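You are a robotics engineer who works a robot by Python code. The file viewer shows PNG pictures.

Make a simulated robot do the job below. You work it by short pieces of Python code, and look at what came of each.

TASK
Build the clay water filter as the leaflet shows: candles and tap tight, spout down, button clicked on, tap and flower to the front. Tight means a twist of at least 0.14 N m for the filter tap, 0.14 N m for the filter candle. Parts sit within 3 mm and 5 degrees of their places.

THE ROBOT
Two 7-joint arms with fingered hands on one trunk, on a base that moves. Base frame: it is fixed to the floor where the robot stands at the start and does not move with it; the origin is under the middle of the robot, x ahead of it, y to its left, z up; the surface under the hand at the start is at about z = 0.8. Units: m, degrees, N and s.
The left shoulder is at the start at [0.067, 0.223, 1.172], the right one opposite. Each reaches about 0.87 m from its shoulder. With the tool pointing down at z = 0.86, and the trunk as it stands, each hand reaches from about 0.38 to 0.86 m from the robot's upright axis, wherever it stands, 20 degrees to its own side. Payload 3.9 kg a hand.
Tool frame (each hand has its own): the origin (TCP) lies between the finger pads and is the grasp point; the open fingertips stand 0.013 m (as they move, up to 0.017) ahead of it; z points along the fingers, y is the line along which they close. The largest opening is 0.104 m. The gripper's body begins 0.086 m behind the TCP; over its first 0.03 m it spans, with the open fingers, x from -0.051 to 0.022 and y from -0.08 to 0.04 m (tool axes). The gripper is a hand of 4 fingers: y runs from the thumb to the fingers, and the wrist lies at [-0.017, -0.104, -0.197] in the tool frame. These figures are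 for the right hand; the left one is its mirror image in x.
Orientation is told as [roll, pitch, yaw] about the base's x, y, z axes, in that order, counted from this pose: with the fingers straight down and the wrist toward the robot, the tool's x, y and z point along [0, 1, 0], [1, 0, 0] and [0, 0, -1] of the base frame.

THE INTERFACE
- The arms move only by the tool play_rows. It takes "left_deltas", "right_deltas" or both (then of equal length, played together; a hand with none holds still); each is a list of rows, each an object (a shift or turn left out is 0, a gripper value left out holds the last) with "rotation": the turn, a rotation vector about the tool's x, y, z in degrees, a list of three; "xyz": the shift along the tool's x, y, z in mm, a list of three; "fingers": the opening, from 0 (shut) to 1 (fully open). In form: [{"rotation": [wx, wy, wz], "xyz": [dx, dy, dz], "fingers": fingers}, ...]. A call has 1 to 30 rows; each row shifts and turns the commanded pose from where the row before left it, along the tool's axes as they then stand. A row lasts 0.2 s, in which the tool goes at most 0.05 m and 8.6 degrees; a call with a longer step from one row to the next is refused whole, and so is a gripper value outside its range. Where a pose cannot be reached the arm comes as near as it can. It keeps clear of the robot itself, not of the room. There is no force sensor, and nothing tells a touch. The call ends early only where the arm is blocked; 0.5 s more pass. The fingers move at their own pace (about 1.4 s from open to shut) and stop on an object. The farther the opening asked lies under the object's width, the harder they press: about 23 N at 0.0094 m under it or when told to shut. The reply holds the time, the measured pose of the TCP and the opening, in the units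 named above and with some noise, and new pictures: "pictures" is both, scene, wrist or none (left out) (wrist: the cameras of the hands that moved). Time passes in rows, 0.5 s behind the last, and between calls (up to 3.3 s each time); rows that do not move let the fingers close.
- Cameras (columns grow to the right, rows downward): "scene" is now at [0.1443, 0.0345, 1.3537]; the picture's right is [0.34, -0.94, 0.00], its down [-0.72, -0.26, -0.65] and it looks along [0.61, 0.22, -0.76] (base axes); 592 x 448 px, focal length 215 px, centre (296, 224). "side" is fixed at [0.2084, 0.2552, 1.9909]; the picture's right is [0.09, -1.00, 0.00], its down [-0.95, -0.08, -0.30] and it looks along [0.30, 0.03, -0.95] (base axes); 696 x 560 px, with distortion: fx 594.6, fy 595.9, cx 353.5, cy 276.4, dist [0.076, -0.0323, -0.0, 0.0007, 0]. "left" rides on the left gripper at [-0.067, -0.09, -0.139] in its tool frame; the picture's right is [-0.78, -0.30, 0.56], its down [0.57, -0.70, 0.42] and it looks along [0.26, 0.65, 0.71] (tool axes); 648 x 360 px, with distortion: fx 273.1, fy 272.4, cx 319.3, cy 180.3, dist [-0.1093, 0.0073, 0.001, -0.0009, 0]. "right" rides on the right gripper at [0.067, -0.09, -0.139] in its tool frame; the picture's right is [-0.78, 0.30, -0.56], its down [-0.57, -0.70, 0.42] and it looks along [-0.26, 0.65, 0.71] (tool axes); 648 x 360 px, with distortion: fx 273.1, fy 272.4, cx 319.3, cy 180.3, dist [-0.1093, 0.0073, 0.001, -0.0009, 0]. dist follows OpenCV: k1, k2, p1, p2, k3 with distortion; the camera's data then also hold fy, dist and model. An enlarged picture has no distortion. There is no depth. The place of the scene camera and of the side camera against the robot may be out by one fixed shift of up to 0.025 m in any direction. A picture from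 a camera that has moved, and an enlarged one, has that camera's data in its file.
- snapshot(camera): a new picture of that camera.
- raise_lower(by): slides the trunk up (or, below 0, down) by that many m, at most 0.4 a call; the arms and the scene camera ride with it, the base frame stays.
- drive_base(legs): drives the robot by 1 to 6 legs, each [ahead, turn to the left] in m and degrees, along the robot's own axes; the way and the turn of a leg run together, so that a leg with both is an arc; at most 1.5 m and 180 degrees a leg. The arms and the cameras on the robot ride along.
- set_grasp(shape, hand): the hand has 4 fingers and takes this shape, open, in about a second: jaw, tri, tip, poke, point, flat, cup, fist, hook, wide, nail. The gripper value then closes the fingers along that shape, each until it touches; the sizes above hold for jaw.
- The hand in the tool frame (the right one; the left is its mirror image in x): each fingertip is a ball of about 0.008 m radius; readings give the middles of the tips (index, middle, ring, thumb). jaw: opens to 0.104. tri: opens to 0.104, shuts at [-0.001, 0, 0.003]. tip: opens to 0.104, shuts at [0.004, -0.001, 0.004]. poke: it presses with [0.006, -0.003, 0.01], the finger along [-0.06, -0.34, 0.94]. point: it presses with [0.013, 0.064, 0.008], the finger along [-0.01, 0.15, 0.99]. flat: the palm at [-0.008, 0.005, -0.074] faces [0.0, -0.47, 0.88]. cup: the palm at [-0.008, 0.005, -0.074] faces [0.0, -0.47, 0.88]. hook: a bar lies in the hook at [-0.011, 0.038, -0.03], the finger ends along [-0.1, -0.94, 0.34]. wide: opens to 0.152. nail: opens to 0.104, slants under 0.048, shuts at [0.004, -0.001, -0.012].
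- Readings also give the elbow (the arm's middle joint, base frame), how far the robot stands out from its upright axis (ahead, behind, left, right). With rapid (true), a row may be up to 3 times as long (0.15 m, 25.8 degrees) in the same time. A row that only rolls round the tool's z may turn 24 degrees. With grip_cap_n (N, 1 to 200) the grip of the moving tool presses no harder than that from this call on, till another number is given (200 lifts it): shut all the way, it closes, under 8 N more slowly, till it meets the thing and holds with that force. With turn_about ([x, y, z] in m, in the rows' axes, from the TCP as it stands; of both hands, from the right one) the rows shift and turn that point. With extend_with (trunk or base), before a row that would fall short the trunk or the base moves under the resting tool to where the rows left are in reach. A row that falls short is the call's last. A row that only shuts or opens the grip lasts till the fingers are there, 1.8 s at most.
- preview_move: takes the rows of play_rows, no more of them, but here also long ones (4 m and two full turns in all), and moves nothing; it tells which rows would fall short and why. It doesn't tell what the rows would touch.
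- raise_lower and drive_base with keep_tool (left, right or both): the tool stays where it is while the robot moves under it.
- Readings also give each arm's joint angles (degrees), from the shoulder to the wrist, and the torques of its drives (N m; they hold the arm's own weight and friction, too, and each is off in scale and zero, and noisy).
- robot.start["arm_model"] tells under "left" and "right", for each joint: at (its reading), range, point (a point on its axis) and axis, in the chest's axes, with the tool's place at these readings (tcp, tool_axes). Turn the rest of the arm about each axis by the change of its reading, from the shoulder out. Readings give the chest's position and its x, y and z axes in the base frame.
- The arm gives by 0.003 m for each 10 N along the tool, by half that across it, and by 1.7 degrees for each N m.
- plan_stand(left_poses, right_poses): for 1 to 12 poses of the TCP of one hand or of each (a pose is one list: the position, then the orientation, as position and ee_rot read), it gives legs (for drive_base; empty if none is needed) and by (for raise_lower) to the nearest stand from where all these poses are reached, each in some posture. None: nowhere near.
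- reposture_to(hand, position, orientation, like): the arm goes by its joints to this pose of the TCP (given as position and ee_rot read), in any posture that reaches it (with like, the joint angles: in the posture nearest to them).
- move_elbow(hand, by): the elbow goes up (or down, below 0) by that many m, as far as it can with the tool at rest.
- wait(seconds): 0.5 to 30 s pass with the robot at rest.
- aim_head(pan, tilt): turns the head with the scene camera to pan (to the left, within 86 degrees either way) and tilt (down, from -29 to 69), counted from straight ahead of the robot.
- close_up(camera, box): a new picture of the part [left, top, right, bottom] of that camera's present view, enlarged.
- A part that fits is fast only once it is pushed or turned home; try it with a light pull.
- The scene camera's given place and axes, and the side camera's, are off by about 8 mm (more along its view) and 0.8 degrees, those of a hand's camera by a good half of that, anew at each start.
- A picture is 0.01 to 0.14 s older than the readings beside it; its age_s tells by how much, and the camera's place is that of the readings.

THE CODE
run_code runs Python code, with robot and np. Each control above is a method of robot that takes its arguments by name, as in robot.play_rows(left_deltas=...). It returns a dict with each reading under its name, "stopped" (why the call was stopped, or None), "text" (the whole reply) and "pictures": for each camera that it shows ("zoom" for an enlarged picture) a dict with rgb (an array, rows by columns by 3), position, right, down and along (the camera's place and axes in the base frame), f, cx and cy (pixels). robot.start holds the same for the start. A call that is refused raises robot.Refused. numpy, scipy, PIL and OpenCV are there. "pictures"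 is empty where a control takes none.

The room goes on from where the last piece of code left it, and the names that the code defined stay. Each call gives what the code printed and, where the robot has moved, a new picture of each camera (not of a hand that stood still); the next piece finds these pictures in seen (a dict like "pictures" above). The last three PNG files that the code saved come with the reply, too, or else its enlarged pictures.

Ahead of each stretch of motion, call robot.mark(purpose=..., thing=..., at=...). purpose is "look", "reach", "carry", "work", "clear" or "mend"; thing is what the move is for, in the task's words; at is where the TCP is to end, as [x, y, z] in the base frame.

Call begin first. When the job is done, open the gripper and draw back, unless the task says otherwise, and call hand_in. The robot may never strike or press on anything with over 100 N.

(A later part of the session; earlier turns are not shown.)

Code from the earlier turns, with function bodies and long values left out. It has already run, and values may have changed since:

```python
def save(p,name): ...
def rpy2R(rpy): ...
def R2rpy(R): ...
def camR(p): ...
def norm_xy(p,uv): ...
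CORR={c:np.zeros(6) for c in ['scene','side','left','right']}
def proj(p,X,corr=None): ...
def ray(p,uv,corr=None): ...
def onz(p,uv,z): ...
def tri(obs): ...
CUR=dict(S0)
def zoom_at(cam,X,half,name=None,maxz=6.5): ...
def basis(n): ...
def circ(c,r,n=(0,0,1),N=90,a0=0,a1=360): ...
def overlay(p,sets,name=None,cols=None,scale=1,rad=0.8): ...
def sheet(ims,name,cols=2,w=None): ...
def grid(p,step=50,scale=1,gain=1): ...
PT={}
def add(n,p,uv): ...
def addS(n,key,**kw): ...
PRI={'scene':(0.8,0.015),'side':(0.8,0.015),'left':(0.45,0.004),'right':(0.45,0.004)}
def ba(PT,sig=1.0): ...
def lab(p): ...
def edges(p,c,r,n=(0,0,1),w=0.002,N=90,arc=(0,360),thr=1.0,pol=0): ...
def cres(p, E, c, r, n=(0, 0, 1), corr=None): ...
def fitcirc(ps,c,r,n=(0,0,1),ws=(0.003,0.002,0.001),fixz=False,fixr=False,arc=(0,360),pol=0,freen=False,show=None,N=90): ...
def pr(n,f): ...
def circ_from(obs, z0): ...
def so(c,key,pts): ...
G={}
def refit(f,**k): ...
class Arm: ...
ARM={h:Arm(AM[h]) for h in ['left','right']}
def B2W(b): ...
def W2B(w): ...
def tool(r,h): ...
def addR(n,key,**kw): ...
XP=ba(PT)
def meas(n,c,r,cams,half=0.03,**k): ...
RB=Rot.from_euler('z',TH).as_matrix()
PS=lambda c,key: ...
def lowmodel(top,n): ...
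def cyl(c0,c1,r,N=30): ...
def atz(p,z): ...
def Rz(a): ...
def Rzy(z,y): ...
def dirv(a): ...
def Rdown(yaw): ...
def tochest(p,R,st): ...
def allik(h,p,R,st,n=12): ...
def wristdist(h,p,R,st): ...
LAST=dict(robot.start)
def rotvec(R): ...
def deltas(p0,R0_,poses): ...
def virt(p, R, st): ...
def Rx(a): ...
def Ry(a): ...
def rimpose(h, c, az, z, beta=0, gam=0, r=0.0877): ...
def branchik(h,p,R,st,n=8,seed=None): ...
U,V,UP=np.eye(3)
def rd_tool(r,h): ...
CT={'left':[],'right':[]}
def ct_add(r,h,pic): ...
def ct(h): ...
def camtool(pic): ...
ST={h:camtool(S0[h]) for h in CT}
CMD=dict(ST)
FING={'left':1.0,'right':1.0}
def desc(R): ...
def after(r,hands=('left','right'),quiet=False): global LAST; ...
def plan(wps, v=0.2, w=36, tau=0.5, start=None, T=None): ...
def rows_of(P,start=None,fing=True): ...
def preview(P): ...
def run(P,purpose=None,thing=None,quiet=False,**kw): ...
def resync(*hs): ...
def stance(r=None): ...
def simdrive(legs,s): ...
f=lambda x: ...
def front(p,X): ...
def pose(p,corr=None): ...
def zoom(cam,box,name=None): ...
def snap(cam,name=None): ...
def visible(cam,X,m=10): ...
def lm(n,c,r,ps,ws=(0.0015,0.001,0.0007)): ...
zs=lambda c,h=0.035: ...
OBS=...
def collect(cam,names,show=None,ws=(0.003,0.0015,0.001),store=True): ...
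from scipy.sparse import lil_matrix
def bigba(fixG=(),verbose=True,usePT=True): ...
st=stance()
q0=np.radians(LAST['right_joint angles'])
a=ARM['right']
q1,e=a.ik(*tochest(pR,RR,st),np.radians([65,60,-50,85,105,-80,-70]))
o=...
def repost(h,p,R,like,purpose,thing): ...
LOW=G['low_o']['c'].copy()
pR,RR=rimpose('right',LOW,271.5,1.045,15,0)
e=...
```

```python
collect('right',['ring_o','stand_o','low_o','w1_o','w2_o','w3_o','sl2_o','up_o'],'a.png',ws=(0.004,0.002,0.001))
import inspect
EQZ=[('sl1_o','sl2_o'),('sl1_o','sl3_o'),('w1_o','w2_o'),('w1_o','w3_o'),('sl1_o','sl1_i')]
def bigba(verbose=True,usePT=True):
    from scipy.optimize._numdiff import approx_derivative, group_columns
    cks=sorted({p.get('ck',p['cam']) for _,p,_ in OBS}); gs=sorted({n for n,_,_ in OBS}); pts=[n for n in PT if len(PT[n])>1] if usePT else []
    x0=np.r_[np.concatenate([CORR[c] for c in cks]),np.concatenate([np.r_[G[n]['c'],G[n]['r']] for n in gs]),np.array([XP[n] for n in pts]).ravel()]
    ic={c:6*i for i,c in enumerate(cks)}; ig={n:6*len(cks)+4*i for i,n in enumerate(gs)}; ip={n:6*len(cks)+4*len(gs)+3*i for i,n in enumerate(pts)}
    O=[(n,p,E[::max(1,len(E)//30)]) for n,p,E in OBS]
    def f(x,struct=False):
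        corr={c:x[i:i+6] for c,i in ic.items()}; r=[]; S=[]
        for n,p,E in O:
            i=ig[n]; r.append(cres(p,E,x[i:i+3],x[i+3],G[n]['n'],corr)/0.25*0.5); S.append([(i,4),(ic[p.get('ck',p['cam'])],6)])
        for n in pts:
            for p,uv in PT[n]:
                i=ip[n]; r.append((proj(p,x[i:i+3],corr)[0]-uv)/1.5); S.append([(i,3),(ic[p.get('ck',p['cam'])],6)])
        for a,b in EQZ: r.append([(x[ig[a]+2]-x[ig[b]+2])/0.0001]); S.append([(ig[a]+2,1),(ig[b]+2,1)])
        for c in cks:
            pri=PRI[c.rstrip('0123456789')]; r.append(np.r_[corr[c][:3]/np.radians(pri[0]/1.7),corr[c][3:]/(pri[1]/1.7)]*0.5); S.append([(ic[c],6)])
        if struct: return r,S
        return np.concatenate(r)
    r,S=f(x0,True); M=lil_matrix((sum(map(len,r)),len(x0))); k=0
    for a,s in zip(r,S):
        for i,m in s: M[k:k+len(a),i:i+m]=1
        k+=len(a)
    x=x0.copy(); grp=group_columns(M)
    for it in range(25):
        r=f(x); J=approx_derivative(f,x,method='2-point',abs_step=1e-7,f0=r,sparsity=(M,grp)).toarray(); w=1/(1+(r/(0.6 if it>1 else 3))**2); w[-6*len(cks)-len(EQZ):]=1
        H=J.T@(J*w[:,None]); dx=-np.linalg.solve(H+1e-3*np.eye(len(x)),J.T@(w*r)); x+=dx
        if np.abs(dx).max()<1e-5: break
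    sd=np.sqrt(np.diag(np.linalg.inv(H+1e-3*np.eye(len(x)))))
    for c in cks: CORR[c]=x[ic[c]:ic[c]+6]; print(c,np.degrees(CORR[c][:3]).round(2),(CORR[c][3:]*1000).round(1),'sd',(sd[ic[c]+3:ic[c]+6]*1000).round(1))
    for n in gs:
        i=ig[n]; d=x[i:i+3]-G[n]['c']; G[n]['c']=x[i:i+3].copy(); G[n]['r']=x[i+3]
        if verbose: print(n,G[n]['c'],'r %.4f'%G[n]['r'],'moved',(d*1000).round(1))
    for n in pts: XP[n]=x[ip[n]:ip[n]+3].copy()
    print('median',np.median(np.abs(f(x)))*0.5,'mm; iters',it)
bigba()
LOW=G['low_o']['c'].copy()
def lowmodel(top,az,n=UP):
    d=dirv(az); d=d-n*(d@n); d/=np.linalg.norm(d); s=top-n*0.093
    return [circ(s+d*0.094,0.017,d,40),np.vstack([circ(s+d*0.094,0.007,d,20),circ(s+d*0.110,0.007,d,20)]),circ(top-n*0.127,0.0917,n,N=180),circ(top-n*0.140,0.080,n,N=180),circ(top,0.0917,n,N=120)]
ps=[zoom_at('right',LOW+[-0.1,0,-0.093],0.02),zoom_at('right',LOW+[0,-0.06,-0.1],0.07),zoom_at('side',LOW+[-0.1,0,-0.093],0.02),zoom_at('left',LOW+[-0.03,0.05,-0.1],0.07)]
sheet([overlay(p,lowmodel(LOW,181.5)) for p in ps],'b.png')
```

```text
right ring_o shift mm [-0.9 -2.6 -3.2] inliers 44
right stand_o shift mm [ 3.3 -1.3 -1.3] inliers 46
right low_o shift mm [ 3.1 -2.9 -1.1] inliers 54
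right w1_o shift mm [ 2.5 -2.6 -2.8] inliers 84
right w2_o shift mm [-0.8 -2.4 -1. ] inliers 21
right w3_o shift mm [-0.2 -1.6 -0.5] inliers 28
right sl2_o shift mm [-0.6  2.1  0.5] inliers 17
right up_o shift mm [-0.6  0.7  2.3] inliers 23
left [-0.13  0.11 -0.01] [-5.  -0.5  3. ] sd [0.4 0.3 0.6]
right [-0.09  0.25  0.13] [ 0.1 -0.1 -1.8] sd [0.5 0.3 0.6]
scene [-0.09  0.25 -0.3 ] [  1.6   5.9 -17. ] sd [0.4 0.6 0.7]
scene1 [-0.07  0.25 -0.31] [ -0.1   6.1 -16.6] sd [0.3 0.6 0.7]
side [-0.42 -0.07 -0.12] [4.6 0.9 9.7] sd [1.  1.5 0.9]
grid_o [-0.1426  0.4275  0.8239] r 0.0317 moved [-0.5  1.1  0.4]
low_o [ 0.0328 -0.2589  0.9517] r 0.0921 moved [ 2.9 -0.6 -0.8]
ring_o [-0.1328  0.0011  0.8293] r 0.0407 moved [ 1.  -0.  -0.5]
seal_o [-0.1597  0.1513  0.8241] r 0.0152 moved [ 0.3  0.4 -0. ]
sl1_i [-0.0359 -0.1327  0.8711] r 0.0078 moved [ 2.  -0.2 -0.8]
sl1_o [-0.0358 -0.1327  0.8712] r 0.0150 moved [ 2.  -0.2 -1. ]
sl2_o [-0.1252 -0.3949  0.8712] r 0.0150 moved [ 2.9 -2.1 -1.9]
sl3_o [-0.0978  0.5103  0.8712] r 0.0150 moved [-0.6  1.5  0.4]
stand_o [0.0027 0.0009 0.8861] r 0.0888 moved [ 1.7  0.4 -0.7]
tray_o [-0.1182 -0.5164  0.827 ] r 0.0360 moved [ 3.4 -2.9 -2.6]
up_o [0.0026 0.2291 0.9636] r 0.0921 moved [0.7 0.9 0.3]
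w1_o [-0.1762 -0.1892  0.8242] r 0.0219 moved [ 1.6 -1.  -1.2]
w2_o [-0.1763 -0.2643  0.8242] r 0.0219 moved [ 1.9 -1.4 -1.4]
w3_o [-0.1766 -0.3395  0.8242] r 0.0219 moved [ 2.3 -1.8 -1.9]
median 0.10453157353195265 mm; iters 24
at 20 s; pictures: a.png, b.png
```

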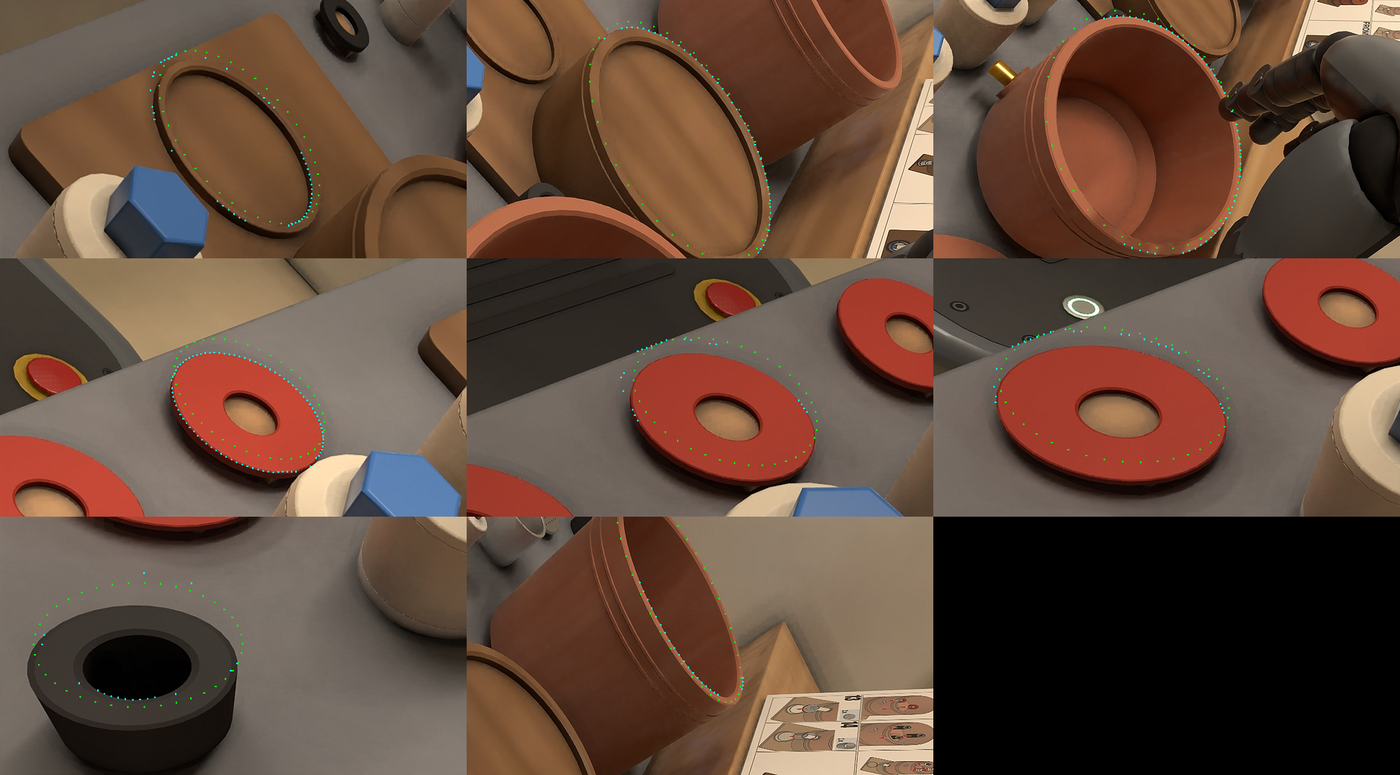

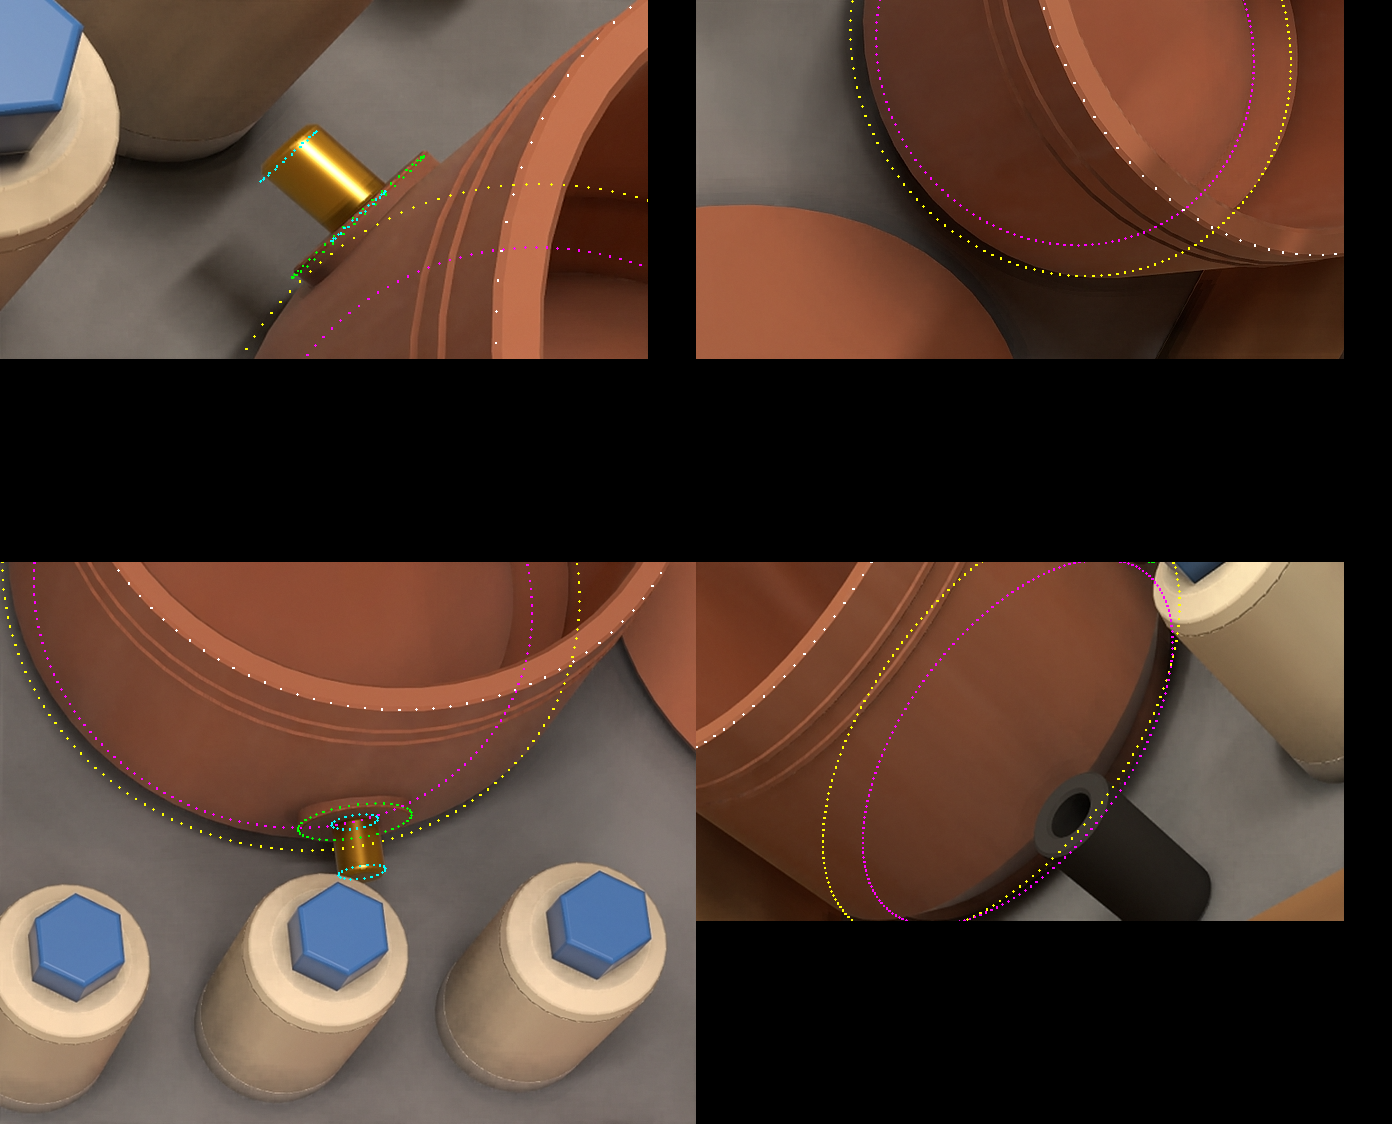

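```python
pos=CUR['right']['position']
OBS=[o for o in OBS if not (o[1]['cam']=='right' and np.linalg.norm(o[1]['position']-pos)<0.002)]
collect('right',['ring_o','stand_o','low_o','w1_o','w2_o','w3_o','sl2_o','up_o'],'a.png',ws=(0.002,0.0012,0.001))
bigba()
for n in ['stem','btn','spout','pegA','knob','c1','c2','c3','matFL']: print(n,XP[n])
```

```text
right ring_o shift mm [ 0.2 -0.5 -0.7] inliers 60
right stand_o shift mm [ 0.  -0.1 -0.1] inliers 79
right low_o shift mm [ 0.1 -0.   0. ] inliers 78
right w1_o shift mm [ 0.4 -0.4 -0.4] inliers 86
right w2_o shift mm [ 0.4 -0.6 -0.4] inliers 90
right w3_o shift mm [ 0.5 -0.6 -0.3] inliers 90
right sl2_o shift mm [ 0.1 -0.3 -0.1] inliers 88
right up_o shift mm [-0.6  0.1  0. ] inliers 58
left [-0.17  0.09 -0.01] [-5.2 -0.9  2.5] sd [0.4 0.3 0.5]
right [-0.06  0.18  0.18] [ 1.1  0.1 -1.9] sd [0.4 0.3 0.5]
scene [-0.05  0.22 -0.32] [  2.1   6.1 -17.4] sd [0.4 0.6 0.6]
scene1 [-0.03  0.21 -0.33] [  0.3   6.2 -17.2] sd [0.3 0.6 0.6]
side [-0.37 -0.14 -0.14] [5.8 1.9 8.7] sd [0.9 1.5 0.8]
grid_o [-0.1428  0.4279  0.8242] r 0.0317 moved [-0.1  0.4  0.2]
low_o [ 0.0329 -0.259   0.9521] r 0.0921 moved [ 0.1 -0.1  0.4]
ring_o [-0.1327  0.0011  0.8294] r 0.0407 moved [0.1 0.  0.1]
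seal_o [-0.1598  0.1514  0.8244] r 0.0152 moved [-0.   0.1  0.3]
sl1_i [-0.0357 -0.1327  0.8714] r 0.0078 moved [ 0.2 -0.   0.2]
sl1_o [-0.0356 -0.1328  0.8714] r 0.0150 moved [ 0.2 -0.   0.2]
sl2_o [-0.125  -0.395   0.8715] r 0.0150 moved [ 0.2 -0.1  0.2]
sl3_o [-0.098   0.5108  0.8715] r 0.0150 moved [-0.1  0.5  0.3]
stand_o [0.0027 0.001  0.8866] r 0.0888 moved [0.  0.1 0.4]
tray_o [-0.118  -0.5164  0.8273] r 0.0360 moved [ 0.3 -0.   0.3]
up_o [0.0024 0.2293 0.9641] r 0.0921 moved [-0.2  0.2  0.6]
w1_o [-0.176  -0.1893  0.8243] r 0.0220 moved [ 0.1 -0.1  0.1]
w2_o [-0.1761 -0.2645  0.8243] r 0.0219 moved [ 0.2 -0.2  0.1]
w3_o [-0.1763 -0.3397  0.8243] r 0.0219 moved [ 0.2 -0.2  0.1]
median 0.10417087084236311 mm; iters 24
stem [-0.1489  0.2172  0.8616]
btn [-0.1525  0.5501  0.8253]
spout [-0.1785  0.2165  0.8463]
pegA [0.0464 0.2544 0.8944]
knob [ 0.0224 -0.4498  0.8632]
c1 [-0.1125 -0.1642  0.9183]
c2 [-0.112  -0.2394  0.9177]
c3 [-0.1118 -0.3151  0.9162]
matFL [-0.2049  0.5823  0.8115]
at 20 s; pictures: a.png
```

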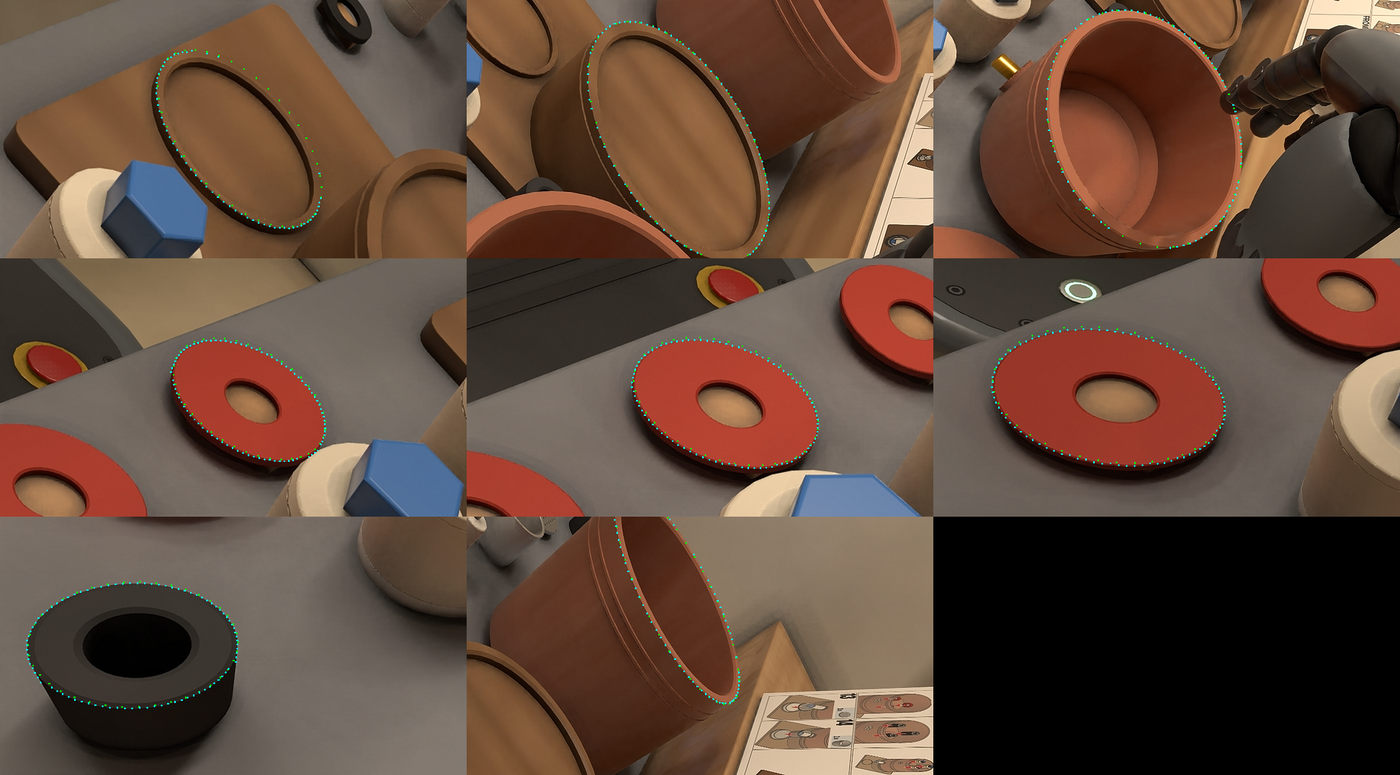

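```python
LOW=G['low_o']['c'].copy(); ZM=0.8117; STAND=G['stand_o']['c'].copy()
def rim2(c,az,z,f=None,beta=15,gam=0,r=0.088):
    return {'left':(*rimpose('left',c,az,z,beta,gam,r),f),'right':(*rimpose('right',c,az+180,z,beta,gam,r),f)}
def seq(*ds): return {h:[d[h] for d in ds] for h in ds[0]}
resync()
a=rim2(LOW,91.3,1.03,0.45); b=rim2(LOW,91.3,0.975,0.45); c=rim2(LOW,91.3,0.922,0.45)
a['left']=(a['left'][0]+[-0.01,0.02,0],)+a['left'][1:]
P=plan(seq(a,b,c),v=[0.22,0.15,0.09])
print(len(P['left']),preview(P))
```

```text
17 every row is in reach
at 20 s; pictures: scene, side
```

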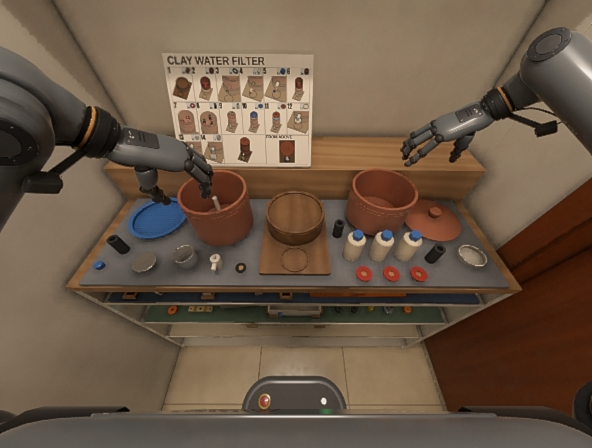

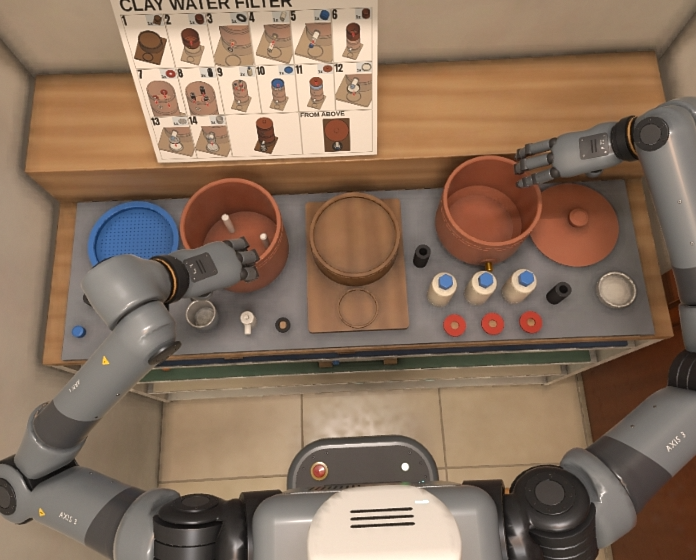

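```python
r=run(P,'reach','lower pot')
sheet([zoom_at('scene',LOW,0.14),zoom_at('side',LOW,0.14)],'a.png')
```

```text
t 23.8 stopped None chest z 1.17
   left joints allow a turn about the tool's z of [40.0, -110.0]
   right joints allow a turn about the tool's z of [50.0, -110.0]
  left [ 0.0308 -0.1711  0.9221] z [ 0.256  0.003 -0.967] y [ 0.022 -1.     0.002] open 0.0477 | err mm [-0.1 -0.   0.1] deg [-0.13  0.17 -0.05]
     q [66.0, 12.4, -53.9, 74.3, 64.5, -60.9, -29.2] elbow [-0.226  0.202  1.075] tau [17.27, 1.92, 6.82, 4.48, -0.53, 0.69, 0.2]
  right [ 0.0343 -0.3445  0.9216] z [ 0.258  0.003 -0.966] y [-0.02   1.    -0.002] open 0.0468 | err mm [-0.7  2.5 -0.4] deg [-0.1   0.02 -0.18]
     q [42.9, 68.0, -33.1, 81.0, 109.7, -74.9, -83.5] elbow [-0.351 -0.461  1.118] tau [17.41, 9.89, 8.71, 3.66, -0.23, 0.09, 0.07]
at 24 s; pictures: scene, right, left, side, a.png
```

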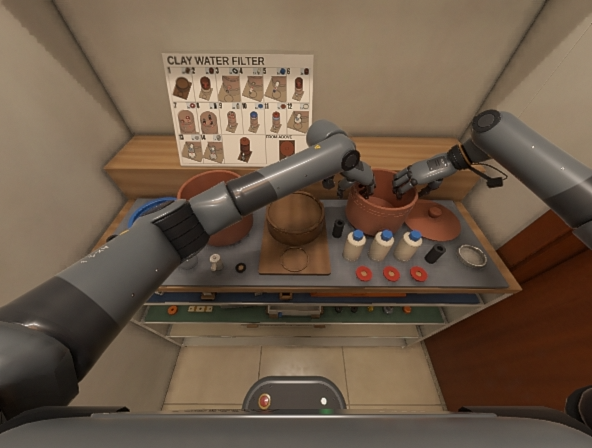

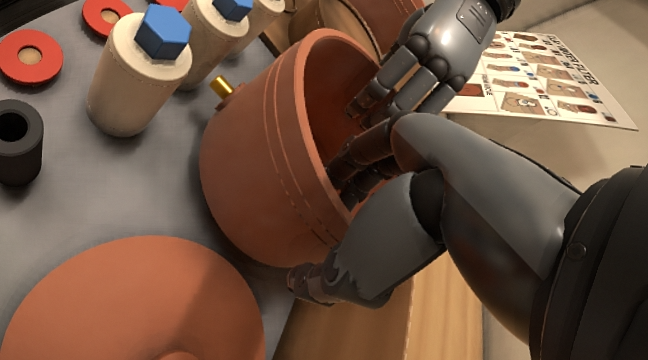

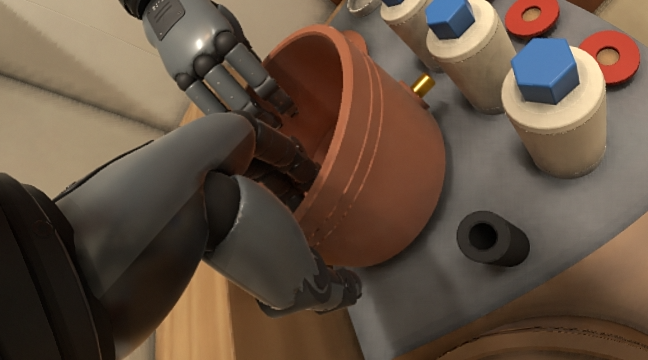

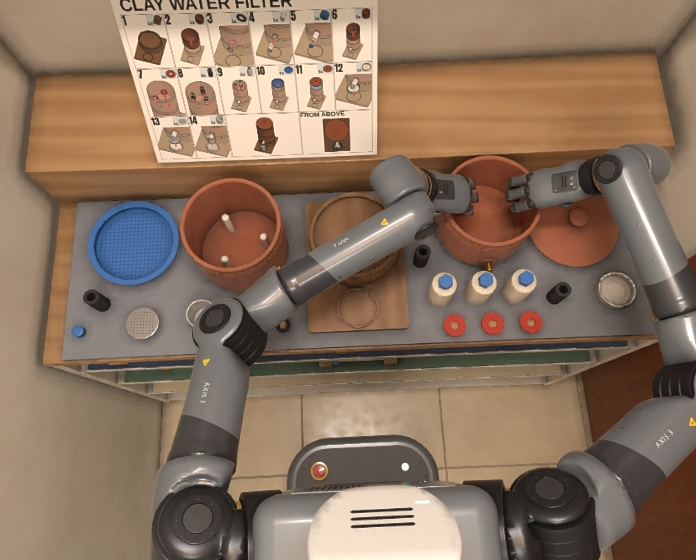

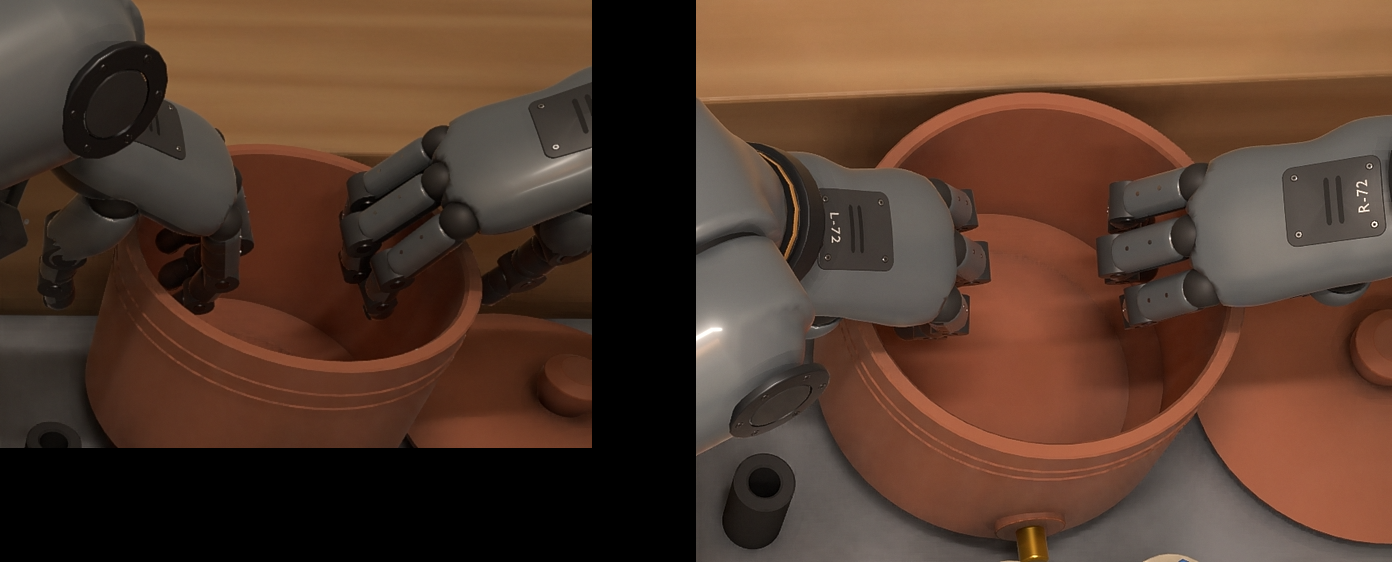

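```python
def grip(fs,purpose=None,thing=None,pre=None,quiet=False,**kw):
    # fs: hand -> opening; pre: hand -> bench shift done on the way
    if purpose: robot.mark(purpose=purpose,thing=thing,at=[float(x) for x in B2W(CMD[next(iter(fs))][0])])
    args={}
    for h,f in fs.items():
        rows=[]
        if pre is not None:
            d=np.array(pre.get(h,[0,0,0]),float); rows.append({'xyz':[float(x) for x in CMD[h][1].T@d*1000],'fingers':float(f)}); CMD[h]=(CMD[h][0]+d,CMD[h][1])
        rows.append({'fingers':float(f)}); args[h+'_deltas']=rows; FING[h]=f
    r=robot.play_rows(**args,**kw); after(r,list(fs),quiet)
    if not quiet:
        for h in fs: print('   tips',h,np.round(np.array(r[h+'_fingertips'])*1000,1).tolist())
    return r
CMD['right']=(CMD['right'][0]+[-0.0003,0.0016,0],CMD['right'][1])
r=grip({'left':0,'right':0},'reach','lower pot',pre={'right':[0.0005,-0.002,0]})
ps=[zoom_at('scene',LOW,0.12),zoom_at('side',LOW,0.12),zoom_at('left',LOW,0.1),zoom_at('right',LOW,0.1)]
f=fitcirc(ps,LOW,0.0921,ws=(0.002,0.001),fixr=True,freen=True,show='a.png'); pr('low',f)
```

```text
t 24.7 stopped None chest z 1.17
   left joints allow a turn about the tool's z of [40.0, -110.0]
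   right joints allow a turn about the tool's z of [50.0, -110.0]
  left [ 0.0317 -0.1705  0.9228] z [ 0.257  0.003 -0.966] y [ 0.022 -1.     0.003] open 0.0269 | err mm [0.8 0.6 0.8] deg [-0.16  0.11 -0.05]
     q [66.1, 12.4, -53.9, 74.4, 64.5, -61.0, -29.2] elbow [-0.227  0.204  1.073] tau [17.51, 2.15, 6.92, 4.3, -0.45, 0.67, 0.13]
  right [ 0.0343 -0.3456  0.9232] z [ 0.26   0.005 -0.966] y [-0.022  1.    -0.001] open 0.0259 | err mm [-0.8  1.8  1.2] deg [-0.03 -0.07 -0.03]
     q [43.0, 68.0, -33.0, 80.5, 109.8, -75.2, -83.8] elbow [-0.351 -0.461  1.118] tau [17.54, 9.01, 8.58, 3.15, -0.16, 0.1, 0.02]
   tips left [[-8.9, 20.5, 4.0], [10.8, 21.4, 4.4], [31.3, 21.5, -0.3], [-0.9, -23.8, 2.7]]
   tips right [[8.8, 20.2, 3.7], [-11.5, 21.3, 3.9], [-31.2, 22.9, 0.2], [0.1, -22.7, 3.2]]
low c [ 0.0328 -0.259   0.9522] r 0.0921 med 0.11 [64, 71, 29, 23] [0.0002 0.0005 1.    ]
at 25 s; pictures: scene, right, left, side, a.png
```

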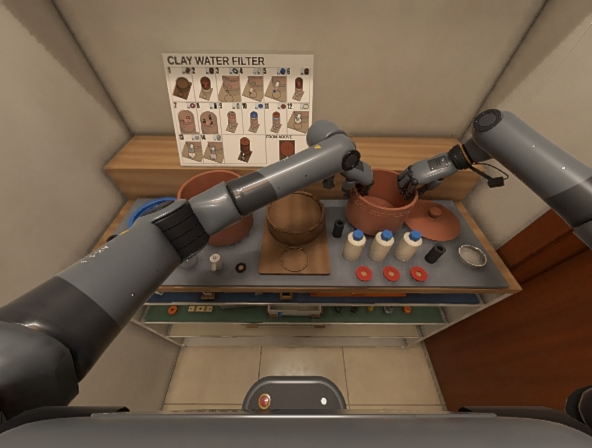

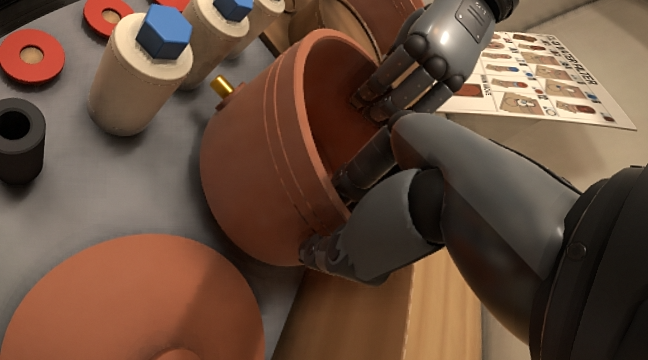

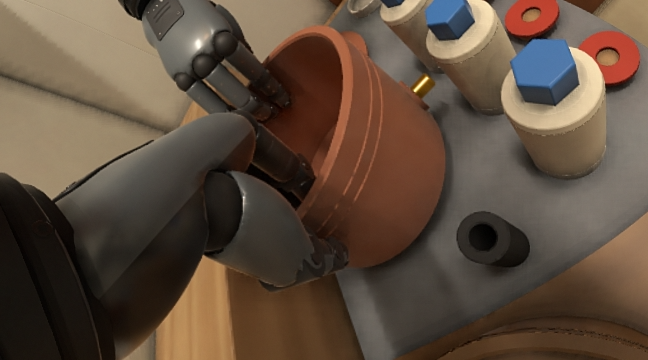

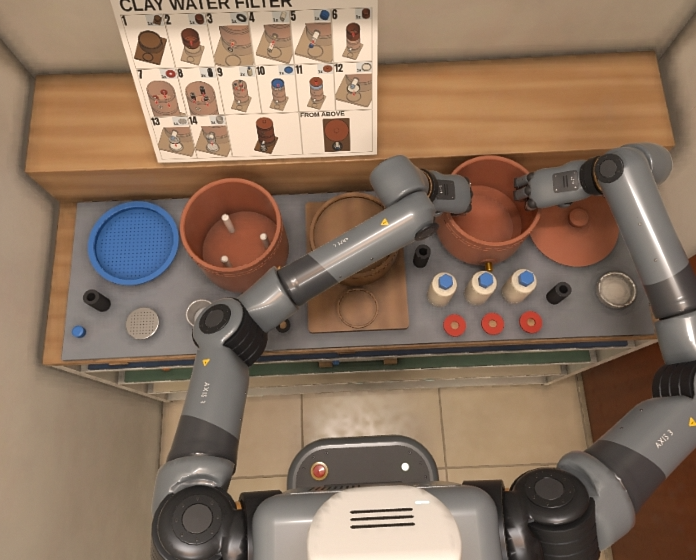

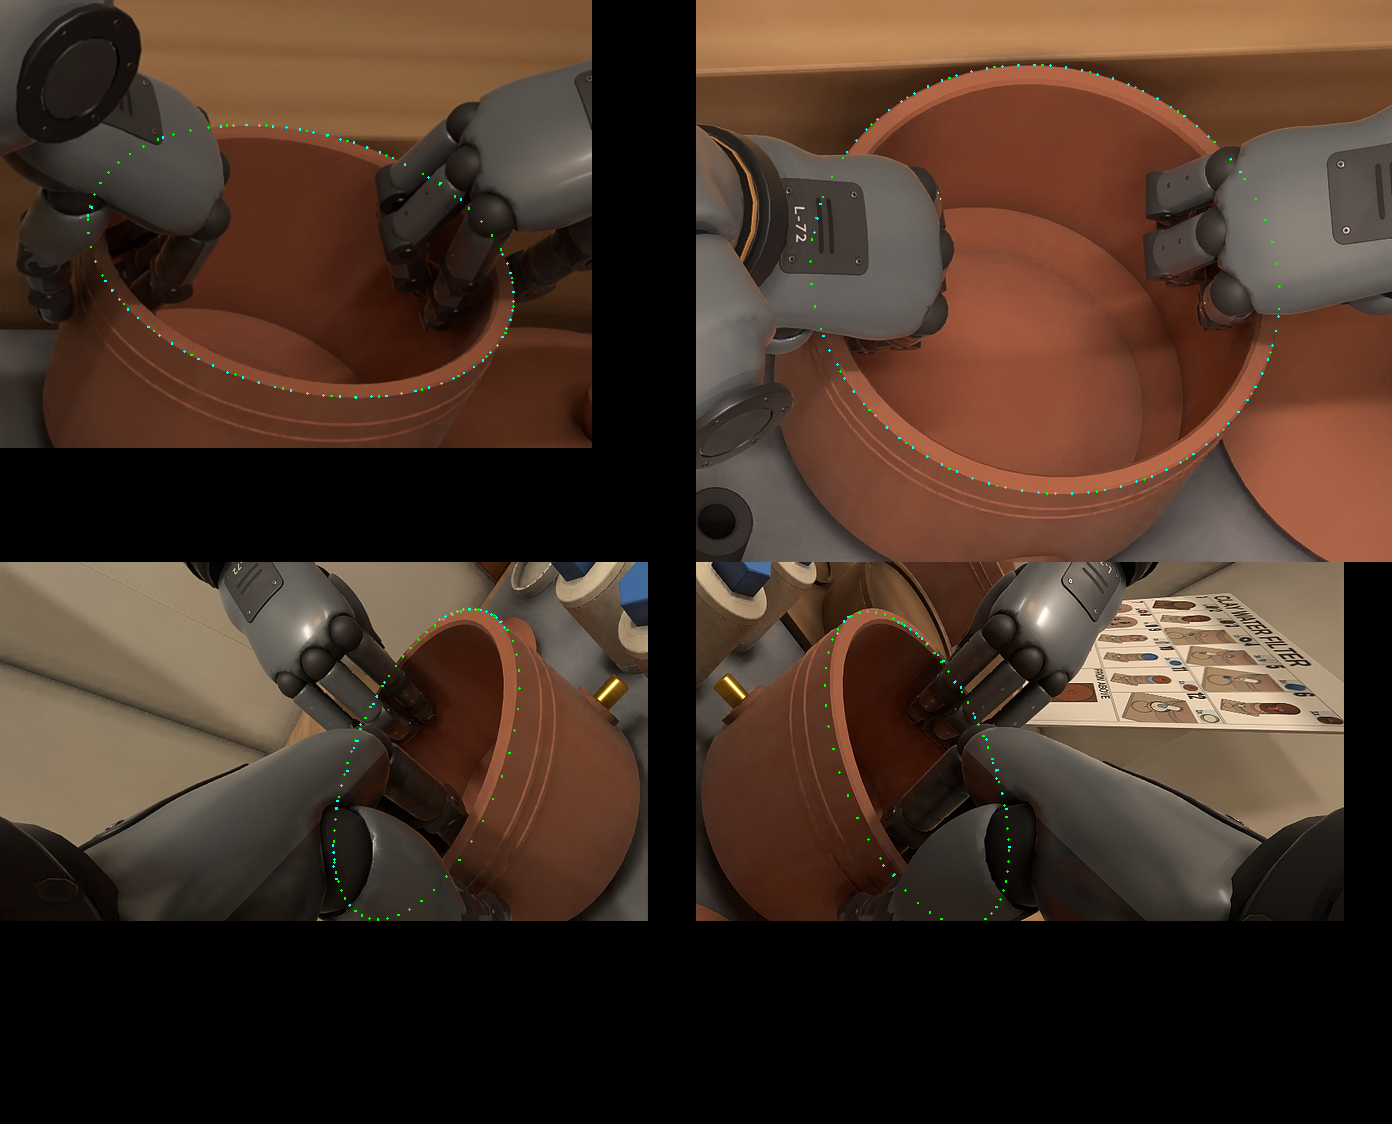

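```python
r=robot.wait(seconds=0.5); after(r)
for h in CT: print('   tips',h,np.round(np.array(r[h+'_fingertips'])*1000,1).tolist())
ims=[]
for h in CT:
    p,R=ST[h]; tips=p+np.array(r[h+'_fingertips'])@R.T
    for c_ in ['scene',h]:
        z=zoom_at(c_,p,0.045); z['rgb']=np.clip(255*(z['rgb']/255.)**0.6,0,255).astype(np.uint8); Rc,tc=pose(z)
        ims.append(overlay(z,[np.vstack([circ(t,0.008,t-tc,24) for t in tips]),circ(LOW,0.092,N=200),circ(LOW-UP*0.033,0.092,N=200)]))
sheet(ims,'a.png')
```

```text
t 25.9 stopped None chest z 1.17
  left [ 0.0318 -0.17    0.9221] z [ 0.257  0.004 -0.966] y [ 0.023 -1.     0.002] open 0.0019 | err mm [0.9 1.  0.1] deg [-0.13  0.12 -0.01]
     q [66.0, 12.4, -54.0, 74.4, 64.5, -60.9, -29.3] elbow [-0.228  0.202  1.074] tau [16.29, 3.93, 6.6, 3.47, -0.76, 0.26, 0.11]
  right [ 0.0332 -0.3468  0.9215] z [ 0.261  0.004 -0.965] y [-0.02   1.    -0.001] open 0.0000 | err mm [-2.   0.6 -0.5] deg [-0.08 -0.13 -0.15]
     q [43.0, 68.0, -33.0, 80.6, 109.9, -75.2, -83.8] elbow [-0.351 -0.461  1.118] tau [17.38, 11.2, 9.02, 1.11, -0.93, -0.04, 0.0]
   tips left [[-7.5, 10.2, 5.3], [11.7, 11.2, 6.0], [31.5, 17.1, 0.2], [-0.3, -9.3, 2.7]]
   tips right [[6.9, 6.9, 4.6], [-11.1, 8.6, 4.1], [-31.1, 14.1, 0.3], [-1.4, -11.3, 3.6]]
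at 26 s; pictures: scene, side, a.png
```

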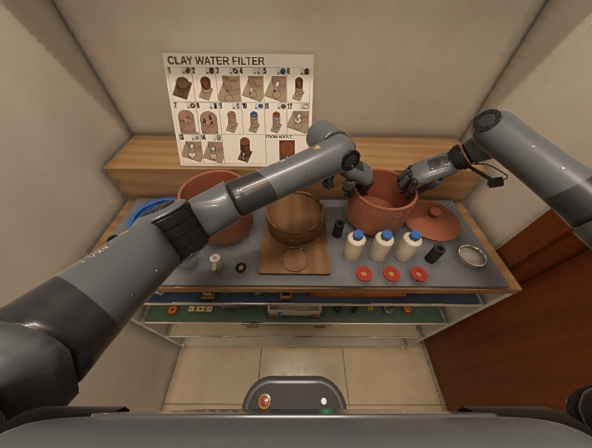

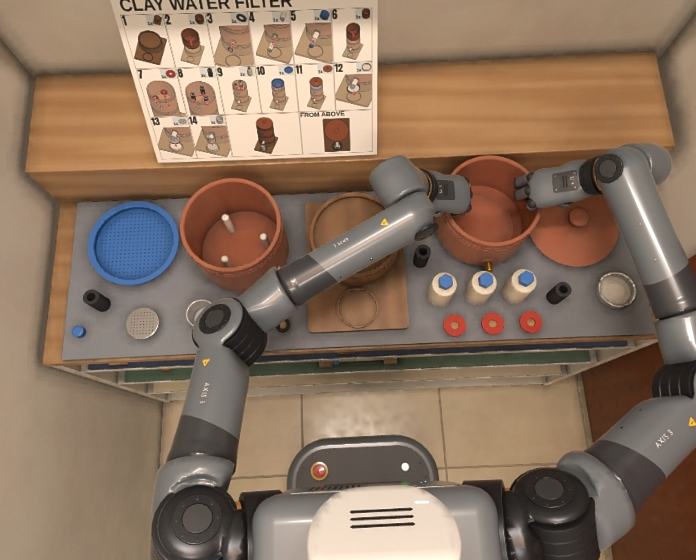

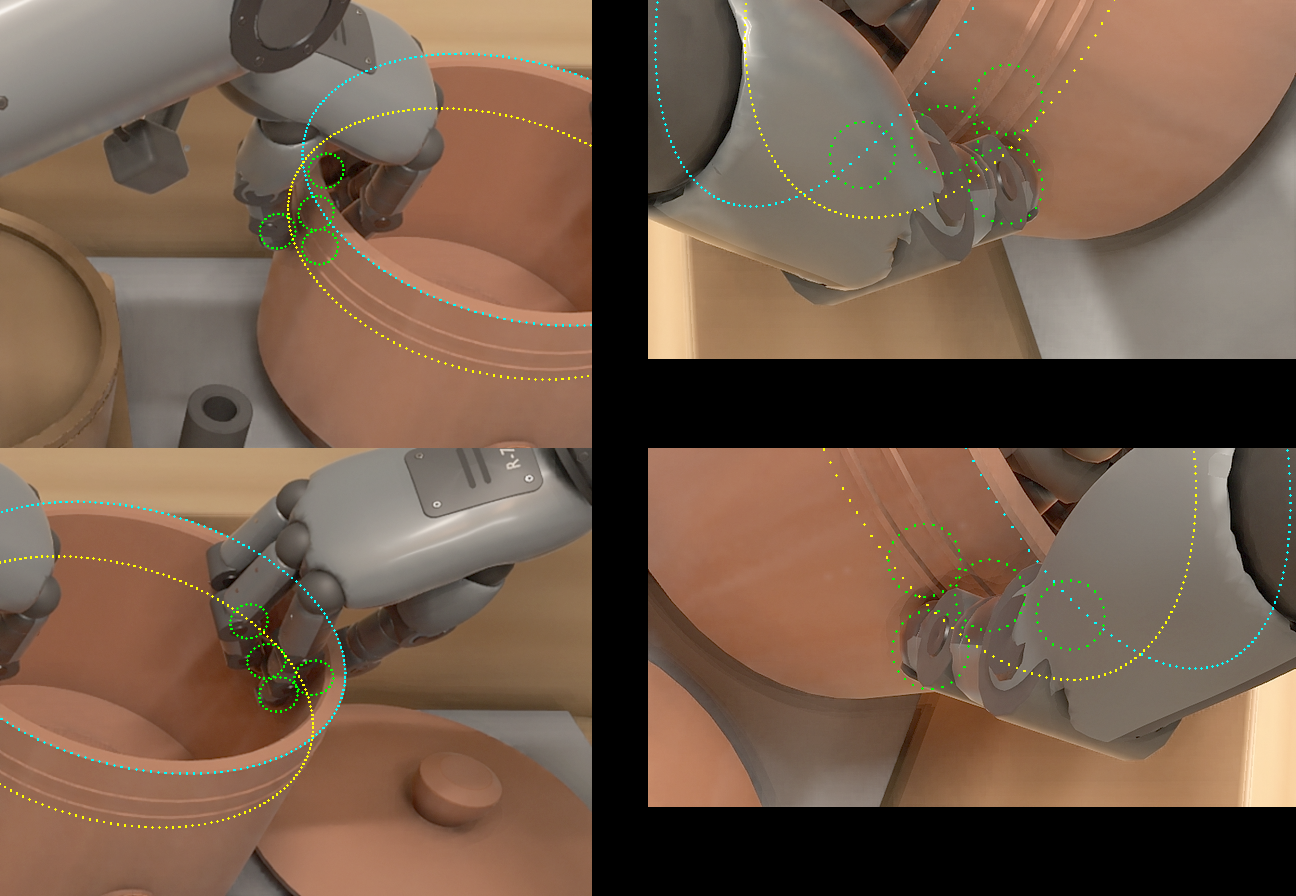

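```python
def rigid(c0,c1,yaw=0,hands=('left','right'),base=None,Rm=None):
    Rm=Rz(yaw) if Rm is None else Rm; base=base or CMD
    return {h:(np.array(c1)+Rm@(base[h][0]-c0),Rm@base[h][1]) for h in hands}
tau0={h:np.array(LAST[h+'_joint torques']) for h in CT}
c1=LOW+[-0.003,0,0.02]; c2=LOW+[-0.006,0.01,0.105]; c3=np.r_[STAND[:2],LOW[2]+0.105]+[0,-0.01,0]; c4=np.r_[STAND[:2],LOW[2]+0.086]
P=plan(seq(rigid(LOW,c1),rigid(LOW,c2),rigid(LOW,c3,-1.2),rigid(LOW,c4,-1.2)),v=[0.05,0.12,0.16,0.06],tau=0.6)
print(len(P['left']),preview(P))
r=run(P,'carry','lower pot')
def fitrim(c,cams=('scene','side','left','right'),show='a.png',ws=(0.004,0.002,0.001),r=0.0921):
    ps=[zoom_at(c_,c,0.11) for c_ in cams]; f=fitcirc(ps,c,r,ws=ws,fixr=True,freen=True,show=show,N=150); pr('rim',f); return f
f=fitrim(c4-[0,0,0.003])
```

```text
18 every row is in reach
t 29.9 stopped None chest z 1.1734
   left joints allow a turn about the tool's z of [150.0, -130.0]
   right joints allow a turn about the tool's z of [130.0, -150.0]
  left [0.0055 0.0895 1.0067] z [ 0.261 -0.003 -0.965] y [-0.    -1.     0.003] open 0.0017 | err mm [ 2.9  0.5 -1.3] deg [-0.15 -0.12 -0.11]
     q [47.9, 48.0, -30.0, 107.7, 83.3, -77.3, -40.4] elbow [-0.293  0.395  1.077] tau [18.28, 7.07, 10.94, 2.99, -0.86, 0.99, 0.23]
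  right [ 0.0035 -0.0855  1.0061] z [ 0.253  0.004 -0.968] y [-0.004  1.     0.004] open 0.0000 | err mm [ 0.5  2.  -1.9] deg [0.2  0.36 0.13]
     q [57.4, 58.3, -43.6, 107.9, 93.5, -66.0, -40.1] elbow [-0.29  -0.418  1.131] tau [20.16, 7.52, 11.8, 1.26, -1.25, 0.72, 0.09]
rim c [0.0036 0.0013 1.0365] r 0.0921 med 0.11 [118, 105, 61, 61] [ 0.0004 -0.0011  1.    ]
at 30 s; pictures: scene, right, left, side, a.png
```

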